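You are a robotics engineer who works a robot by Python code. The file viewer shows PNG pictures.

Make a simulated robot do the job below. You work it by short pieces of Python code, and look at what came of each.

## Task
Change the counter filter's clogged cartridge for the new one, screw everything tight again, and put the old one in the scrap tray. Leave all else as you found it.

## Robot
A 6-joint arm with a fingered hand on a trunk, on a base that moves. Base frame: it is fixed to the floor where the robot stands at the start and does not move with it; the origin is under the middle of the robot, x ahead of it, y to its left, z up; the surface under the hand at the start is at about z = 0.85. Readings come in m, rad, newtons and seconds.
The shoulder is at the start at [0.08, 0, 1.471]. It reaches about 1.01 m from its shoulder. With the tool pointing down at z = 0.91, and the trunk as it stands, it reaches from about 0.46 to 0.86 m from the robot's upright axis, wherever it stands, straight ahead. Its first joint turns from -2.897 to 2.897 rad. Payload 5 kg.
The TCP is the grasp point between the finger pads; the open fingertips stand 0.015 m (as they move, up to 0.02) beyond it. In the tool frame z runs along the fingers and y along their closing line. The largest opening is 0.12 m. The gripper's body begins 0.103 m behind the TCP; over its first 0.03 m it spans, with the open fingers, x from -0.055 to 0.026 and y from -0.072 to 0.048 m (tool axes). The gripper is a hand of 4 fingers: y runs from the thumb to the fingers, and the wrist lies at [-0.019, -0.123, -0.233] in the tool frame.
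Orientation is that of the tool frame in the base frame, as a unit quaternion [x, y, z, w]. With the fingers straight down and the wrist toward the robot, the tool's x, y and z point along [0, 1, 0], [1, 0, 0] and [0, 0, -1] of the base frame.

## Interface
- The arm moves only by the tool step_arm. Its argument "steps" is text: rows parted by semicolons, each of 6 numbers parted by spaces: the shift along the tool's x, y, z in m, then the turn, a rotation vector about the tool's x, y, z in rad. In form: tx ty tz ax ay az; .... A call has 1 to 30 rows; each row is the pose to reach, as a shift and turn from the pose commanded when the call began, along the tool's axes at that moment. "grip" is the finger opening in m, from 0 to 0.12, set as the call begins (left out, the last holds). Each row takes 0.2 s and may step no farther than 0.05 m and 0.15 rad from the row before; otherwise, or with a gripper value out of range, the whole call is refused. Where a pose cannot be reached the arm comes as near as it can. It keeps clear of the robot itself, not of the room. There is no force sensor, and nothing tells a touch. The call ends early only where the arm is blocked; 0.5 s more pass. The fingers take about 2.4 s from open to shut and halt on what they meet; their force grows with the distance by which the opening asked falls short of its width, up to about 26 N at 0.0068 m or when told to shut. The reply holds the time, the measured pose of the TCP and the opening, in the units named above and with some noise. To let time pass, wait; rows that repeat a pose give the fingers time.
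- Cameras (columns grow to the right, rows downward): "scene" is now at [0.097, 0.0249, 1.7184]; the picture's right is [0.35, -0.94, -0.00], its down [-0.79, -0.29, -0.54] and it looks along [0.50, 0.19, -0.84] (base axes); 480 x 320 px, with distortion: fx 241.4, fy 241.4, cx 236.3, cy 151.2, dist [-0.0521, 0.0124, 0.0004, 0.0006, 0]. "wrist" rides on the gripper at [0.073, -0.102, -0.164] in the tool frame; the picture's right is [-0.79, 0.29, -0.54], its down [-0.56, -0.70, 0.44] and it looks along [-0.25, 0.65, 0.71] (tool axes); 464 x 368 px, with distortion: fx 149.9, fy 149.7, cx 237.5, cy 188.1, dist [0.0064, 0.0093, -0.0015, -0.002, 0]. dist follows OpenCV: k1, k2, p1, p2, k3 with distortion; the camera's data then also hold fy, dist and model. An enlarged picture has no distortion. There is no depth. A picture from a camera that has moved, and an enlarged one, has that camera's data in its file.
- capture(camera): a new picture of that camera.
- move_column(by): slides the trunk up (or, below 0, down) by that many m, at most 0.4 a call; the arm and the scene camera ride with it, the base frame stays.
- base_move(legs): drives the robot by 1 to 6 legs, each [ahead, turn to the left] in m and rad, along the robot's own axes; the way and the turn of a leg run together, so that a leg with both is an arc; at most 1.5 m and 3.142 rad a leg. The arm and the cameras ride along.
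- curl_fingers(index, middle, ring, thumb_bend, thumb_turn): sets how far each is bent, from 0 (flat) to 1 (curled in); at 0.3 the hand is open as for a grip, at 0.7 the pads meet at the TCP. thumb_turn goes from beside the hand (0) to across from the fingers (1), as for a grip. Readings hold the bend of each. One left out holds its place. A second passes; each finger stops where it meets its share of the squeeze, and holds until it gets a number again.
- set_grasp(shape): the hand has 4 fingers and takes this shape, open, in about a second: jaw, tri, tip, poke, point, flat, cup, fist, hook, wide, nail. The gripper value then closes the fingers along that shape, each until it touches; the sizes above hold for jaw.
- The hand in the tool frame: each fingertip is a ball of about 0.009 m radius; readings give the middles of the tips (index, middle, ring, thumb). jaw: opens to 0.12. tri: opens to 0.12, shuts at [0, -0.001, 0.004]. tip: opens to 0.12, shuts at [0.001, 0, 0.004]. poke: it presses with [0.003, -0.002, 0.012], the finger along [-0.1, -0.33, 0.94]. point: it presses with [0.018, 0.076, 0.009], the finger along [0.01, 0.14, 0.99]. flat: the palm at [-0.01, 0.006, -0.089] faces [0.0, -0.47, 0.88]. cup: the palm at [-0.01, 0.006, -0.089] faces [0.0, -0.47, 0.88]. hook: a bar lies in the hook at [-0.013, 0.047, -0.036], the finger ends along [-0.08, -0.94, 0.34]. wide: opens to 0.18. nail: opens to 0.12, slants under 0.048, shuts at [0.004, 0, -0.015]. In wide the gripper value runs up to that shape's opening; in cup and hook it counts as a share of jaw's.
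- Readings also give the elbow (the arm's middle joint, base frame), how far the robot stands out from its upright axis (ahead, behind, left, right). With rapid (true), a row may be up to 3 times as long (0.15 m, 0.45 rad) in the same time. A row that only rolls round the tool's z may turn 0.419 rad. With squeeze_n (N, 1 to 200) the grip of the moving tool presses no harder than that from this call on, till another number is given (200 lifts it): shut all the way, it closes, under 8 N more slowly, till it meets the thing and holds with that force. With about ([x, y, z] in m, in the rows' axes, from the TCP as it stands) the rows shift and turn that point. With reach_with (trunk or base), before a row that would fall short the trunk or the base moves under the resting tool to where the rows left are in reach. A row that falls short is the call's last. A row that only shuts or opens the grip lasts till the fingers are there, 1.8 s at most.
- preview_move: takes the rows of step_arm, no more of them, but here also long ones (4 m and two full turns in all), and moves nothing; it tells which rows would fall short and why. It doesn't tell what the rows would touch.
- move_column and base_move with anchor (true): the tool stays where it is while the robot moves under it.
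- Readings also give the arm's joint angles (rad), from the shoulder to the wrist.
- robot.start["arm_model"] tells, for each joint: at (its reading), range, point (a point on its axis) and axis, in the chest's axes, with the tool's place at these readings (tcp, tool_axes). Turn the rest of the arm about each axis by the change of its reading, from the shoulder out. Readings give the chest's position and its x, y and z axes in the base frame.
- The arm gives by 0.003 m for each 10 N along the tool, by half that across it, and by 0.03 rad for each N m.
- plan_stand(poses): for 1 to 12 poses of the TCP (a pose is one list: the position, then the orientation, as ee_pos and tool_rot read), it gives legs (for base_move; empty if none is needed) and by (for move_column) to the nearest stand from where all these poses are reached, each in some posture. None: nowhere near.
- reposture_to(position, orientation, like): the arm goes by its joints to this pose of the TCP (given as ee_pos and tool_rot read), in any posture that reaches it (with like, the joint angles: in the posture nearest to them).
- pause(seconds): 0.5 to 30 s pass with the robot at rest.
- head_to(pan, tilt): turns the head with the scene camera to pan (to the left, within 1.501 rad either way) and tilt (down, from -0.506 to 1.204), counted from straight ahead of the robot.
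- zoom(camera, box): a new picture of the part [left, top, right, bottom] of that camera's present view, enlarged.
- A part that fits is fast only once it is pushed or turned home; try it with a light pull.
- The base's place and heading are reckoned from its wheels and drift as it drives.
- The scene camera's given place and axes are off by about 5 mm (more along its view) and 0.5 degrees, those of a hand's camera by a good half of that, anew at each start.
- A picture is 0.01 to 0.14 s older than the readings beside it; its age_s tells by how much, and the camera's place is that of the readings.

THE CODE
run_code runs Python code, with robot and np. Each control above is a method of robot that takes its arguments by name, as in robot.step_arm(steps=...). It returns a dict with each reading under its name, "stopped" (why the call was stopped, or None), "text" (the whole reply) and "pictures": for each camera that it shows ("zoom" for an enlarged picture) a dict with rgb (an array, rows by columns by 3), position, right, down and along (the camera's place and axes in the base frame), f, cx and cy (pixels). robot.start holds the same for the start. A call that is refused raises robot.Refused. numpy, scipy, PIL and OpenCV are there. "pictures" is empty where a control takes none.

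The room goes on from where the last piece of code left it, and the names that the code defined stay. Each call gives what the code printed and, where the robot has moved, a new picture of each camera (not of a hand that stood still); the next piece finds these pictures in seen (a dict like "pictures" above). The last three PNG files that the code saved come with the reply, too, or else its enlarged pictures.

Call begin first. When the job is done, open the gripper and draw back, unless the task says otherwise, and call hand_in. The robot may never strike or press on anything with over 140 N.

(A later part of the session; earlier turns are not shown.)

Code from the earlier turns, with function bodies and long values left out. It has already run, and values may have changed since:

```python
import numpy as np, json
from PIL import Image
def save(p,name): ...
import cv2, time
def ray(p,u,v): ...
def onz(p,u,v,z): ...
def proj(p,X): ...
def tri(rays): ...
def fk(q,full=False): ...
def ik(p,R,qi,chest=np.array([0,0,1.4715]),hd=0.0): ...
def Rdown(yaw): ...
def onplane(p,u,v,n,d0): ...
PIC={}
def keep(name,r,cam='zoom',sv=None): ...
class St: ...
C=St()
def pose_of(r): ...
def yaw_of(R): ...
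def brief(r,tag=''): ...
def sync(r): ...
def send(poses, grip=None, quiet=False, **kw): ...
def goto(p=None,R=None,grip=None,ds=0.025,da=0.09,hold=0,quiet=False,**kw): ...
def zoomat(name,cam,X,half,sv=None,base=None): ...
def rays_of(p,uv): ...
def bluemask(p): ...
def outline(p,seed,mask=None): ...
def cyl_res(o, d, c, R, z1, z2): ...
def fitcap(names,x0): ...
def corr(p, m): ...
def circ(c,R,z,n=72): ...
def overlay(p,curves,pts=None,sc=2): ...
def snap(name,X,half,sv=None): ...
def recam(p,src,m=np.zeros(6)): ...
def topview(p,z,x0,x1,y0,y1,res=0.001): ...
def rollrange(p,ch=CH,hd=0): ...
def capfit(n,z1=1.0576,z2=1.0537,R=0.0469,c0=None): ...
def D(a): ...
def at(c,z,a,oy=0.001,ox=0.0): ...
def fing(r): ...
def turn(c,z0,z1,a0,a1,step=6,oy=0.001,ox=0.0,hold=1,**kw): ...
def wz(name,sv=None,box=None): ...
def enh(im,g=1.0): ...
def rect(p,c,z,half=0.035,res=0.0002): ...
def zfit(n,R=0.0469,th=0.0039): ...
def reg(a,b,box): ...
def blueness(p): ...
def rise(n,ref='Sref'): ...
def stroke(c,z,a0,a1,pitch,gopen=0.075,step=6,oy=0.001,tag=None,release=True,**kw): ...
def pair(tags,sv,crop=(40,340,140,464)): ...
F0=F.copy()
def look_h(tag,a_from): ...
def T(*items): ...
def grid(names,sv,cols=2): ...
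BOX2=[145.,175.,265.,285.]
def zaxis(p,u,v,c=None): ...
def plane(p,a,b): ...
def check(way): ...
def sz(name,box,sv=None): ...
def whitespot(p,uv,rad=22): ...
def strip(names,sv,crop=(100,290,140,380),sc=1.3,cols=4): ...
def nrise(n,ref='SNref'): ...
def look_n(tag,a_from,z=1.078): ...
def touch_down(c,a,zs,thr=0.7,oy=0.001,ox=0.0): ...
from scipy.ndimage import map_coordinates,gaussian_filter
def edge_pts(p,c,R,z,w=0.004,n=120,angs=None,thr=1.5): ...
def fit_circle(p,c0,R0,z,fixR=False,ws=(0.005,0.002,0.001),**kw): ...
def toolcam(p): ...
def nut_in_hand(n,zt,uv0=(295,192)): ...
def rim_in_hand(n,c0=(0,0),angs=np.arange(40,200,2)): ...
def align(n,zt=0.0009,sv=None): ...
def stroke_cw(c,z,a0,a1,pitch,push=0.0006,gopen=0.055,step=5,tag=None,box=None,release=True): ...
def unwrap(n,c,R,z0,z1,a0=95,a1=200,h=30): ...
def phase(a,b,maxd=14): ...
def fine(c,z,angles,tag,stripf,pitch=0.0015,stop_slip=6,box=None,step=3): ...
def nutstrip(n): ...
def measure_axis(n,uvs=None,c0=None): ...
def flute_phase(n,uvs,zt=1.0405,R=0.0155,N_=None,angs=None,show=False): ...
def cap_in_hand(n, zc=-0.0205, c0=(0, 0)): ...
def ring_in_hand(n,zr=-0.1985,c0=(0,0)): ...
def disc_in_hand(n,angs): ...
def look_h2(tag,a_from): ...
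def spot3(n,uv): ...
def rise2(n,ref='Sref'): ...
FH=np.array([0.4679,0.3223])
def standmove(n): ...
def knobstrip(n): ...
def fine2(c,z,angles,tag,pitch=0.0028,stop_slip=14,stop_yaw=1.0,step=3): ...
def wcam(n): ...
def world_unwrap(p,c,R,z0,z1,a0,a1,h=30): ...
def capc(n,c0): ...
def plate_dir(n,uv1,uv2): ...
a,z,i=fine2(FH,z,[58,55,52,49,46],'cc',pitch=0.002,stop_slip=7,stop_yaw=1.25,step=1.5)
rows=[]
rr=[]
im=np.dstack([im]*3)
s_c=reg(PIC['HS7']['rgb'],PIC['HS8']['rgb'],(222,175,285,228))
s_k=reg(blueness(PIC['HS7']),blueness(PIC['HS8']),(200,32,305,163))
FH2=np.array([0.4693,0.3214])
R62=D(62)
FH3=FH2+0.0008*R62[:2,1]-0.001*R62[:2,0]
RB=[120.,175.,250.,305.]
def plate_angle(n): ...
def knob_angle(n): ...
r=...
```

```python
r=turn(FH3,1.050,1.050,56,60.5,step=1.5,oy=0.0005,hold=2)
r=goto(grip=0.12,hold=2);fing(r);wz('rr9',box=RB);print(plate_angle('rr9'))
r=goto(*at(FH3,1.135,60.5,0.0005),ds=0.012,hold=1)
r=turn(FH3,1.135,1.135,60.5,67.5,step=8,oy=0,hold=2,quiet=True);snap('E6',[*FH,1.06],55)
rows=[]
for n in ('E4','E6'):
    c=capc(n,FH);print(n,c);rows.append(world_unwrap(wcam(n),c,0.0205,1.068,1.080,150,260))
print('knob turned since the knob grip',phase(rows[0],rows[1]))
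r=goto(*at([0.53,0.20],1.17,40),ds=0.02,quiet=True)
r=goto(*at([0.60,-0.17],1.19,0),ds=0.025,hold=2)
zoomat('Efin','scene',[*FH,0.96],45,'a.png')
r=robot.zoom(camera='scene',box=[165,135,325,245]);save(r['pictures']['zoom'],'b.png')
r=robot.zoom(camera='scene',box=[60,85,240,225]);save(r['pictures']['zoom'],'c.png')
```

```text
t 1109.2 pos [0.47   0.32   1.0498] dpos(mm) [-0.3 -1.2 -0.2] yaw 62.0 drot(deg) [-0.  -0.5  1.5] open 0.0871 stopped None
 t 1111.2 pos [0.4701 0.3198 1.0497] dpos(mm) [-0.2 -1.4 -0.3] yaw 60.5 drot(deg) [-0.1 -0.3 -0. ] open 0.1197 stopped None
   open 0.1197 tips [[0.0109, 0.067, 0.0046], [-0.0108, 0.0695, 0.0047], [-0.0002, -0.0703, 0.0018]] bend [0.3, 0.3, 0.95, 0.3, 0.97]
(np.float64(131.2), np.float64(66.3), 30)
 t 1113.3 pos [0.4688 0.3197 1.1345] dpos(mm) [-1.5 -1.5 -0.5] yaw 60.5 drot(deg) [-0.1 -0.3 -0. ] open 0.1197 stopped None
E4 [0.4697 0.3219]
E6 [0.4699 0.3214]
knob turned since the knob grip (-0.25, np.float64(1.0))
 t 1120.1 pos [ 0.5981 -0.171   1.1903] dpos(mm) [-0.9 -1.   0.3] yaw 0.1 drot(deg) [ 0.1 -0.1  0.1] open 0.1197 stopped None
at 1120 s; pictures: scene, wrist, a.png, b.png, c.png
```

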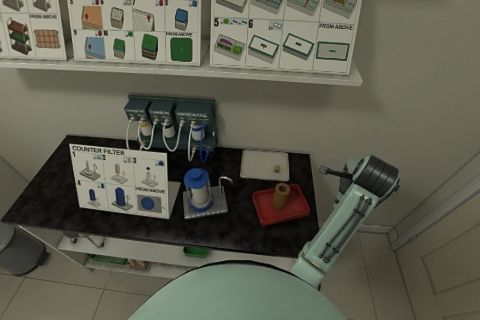

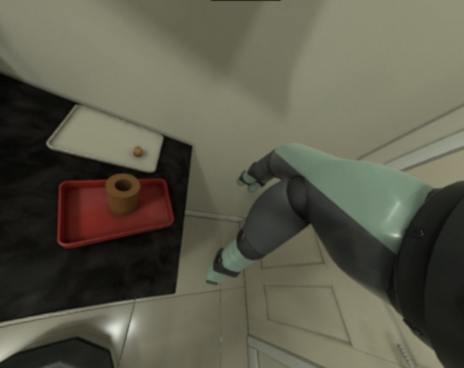

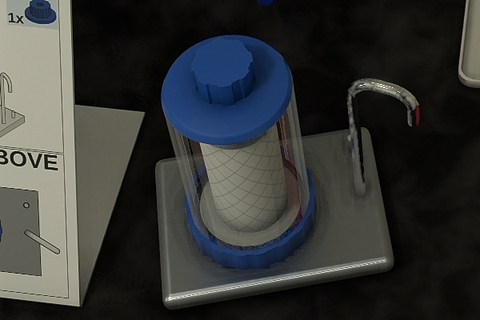

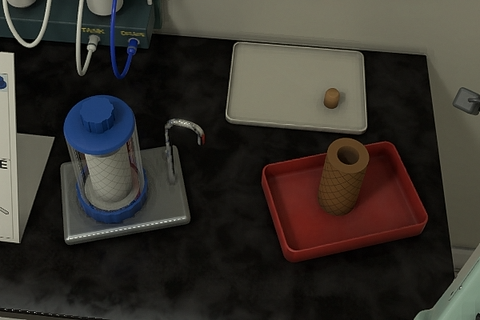

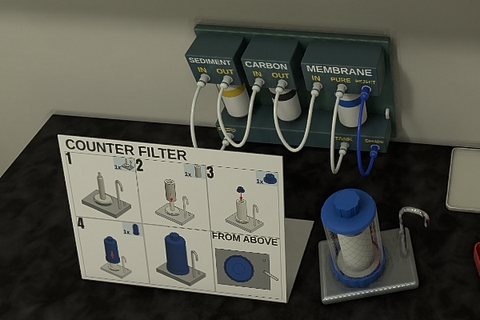

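```python
def depth(n,c0):
    p=wcam(n);u=proj(p,[*c0,1.0397])[0];u=whitespot(PIC[n],tuple(u),18);c=onz(p,u[0],u[1],1.0397)[:2]
    cs,Rs,es,_=fit_circle(p,c,0.004,1.0397,ws=(0.0008,0.0005))
    o=p['position'];g=(cs-o[:2])/(o[2]-1.0397);az=np.degrees(np.arctan2(g[1],g[0]))
    # far half of the bore's top edge: blue top against the dark bore
    im=gaussian_filter(np.asarray(PIC[n]['rgb'])[...,2].astype(float),0.8);out=[]
    for t in np.radians(az+np.arange(-60,60,1.0)):
        rs=np.arange(0.0046,0.0075,0.00002);uv=proj(p,np.c_[cs[0]+rs*np.cos(t),cs[1]+rs*np.sin(t),np.full(len(rs),1.0397)])
        pr=map_coordinates(im,[uv[:,1],uv[:,0]],order=3);d=np.gradient(gaussian_filter(pr,4));out.append(rs[np.argmax(d)])
    return round((np.mean(out))*1000,3),round(np.linalg.norm(g),3)
for n,c0 in (('N0',F0),('N1',F0),('N2',F0),('NW1',F0),('NWr9',F0),('NWr10',F0),('NWr11',FH),('A-15',FH),('A45',FH),('A85',FH),('A125',FH)):
    d,g=depth(n,c0);print(n,d,g,'nut top over stud tip (mm)',round((d-5.25)/g,2))
print('stand moved (mm)',(np.array([0.4698,0.3217])-F0)*1000)
r=robot.pause(seconds=3);print(r['text'])
```

```text
N0 5.981 0.517 nut top over stud tip (mm) 1.41
N1 6.135 0.555 nut top over stud tip (mm) 1.59
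N2 6.015 0.557 nut top over stud tip (mm) 1.37
NW1 6.267 0.556 nut top over stud tip (mm) 1.83
NWr9 6.139 0.562 nut top over stud tip (mm) 1.58
NWr10 6.001 0.56 nut top over stud tip (mm) 1.34
NWr11 5.976 0.556 nut top over stud tip (mm) 1.31
A-15 6.009 0.591 nut top over stud tip (mm) 1.28
A45 5.754 0.586 nut top over stud tip (mm) 0.86
A85 5.878 0.588 nut top over stud tip (mm) 1.07
A125 6.015 0.575 nut top over stud tip (mm) 1.33
stand moved (mm) [-4.7 -9.1]
time_s: 1123.1
ee_pos: [0.5982, -0.1714, 1.1902]
tool_rot: [0.707, 0.708, 0.001, 0.0]
opening: 0.1197
shape: tri
bend: [0.3, 0.3, 0.95, 0.3, 0.97]
fingertips: [[0.0109, 0.067, 0.0046], [-0.0119, 0.0699, 0.0052], [-0.0324, -0.0081, -0.0652], [-0.0002, -0.0703, 0.0018]]
joint angles: [0.642, 0.342, 0.0, 2.091, 0.136, -1.792, -0.141]
elbow: [0.2307, -0.1371, 1.1882]
trunk travel left (down, up): [-0.84, 0.0]
robot x, y, heading: [-0.0137, -0.1311, 0.431]
stands out: [0.623, 0.296, 0.338, 0.355]
chest position: [-0.0119, -0.1341, 1.5601]
chest axes: [[0.9096, 0.4155, 0.0], [-0.4155, 0.9096, 0.0001], [0.0001, -0.0001, 1.0]]
head pan, tilt: [0.101, 0.85]
at 1123 s; pictures: scene, wrist
```

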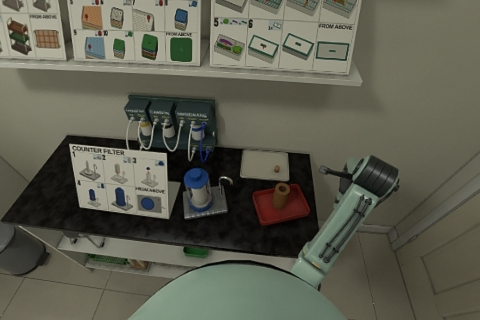

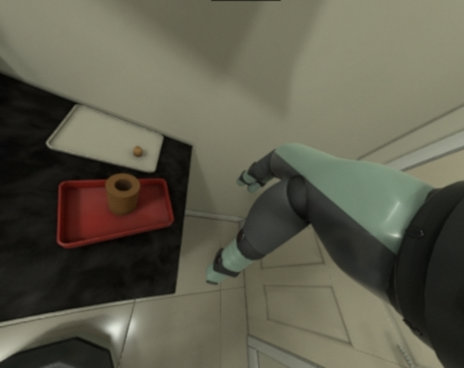

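Request:
hand_in()

```text
Handed in.
```

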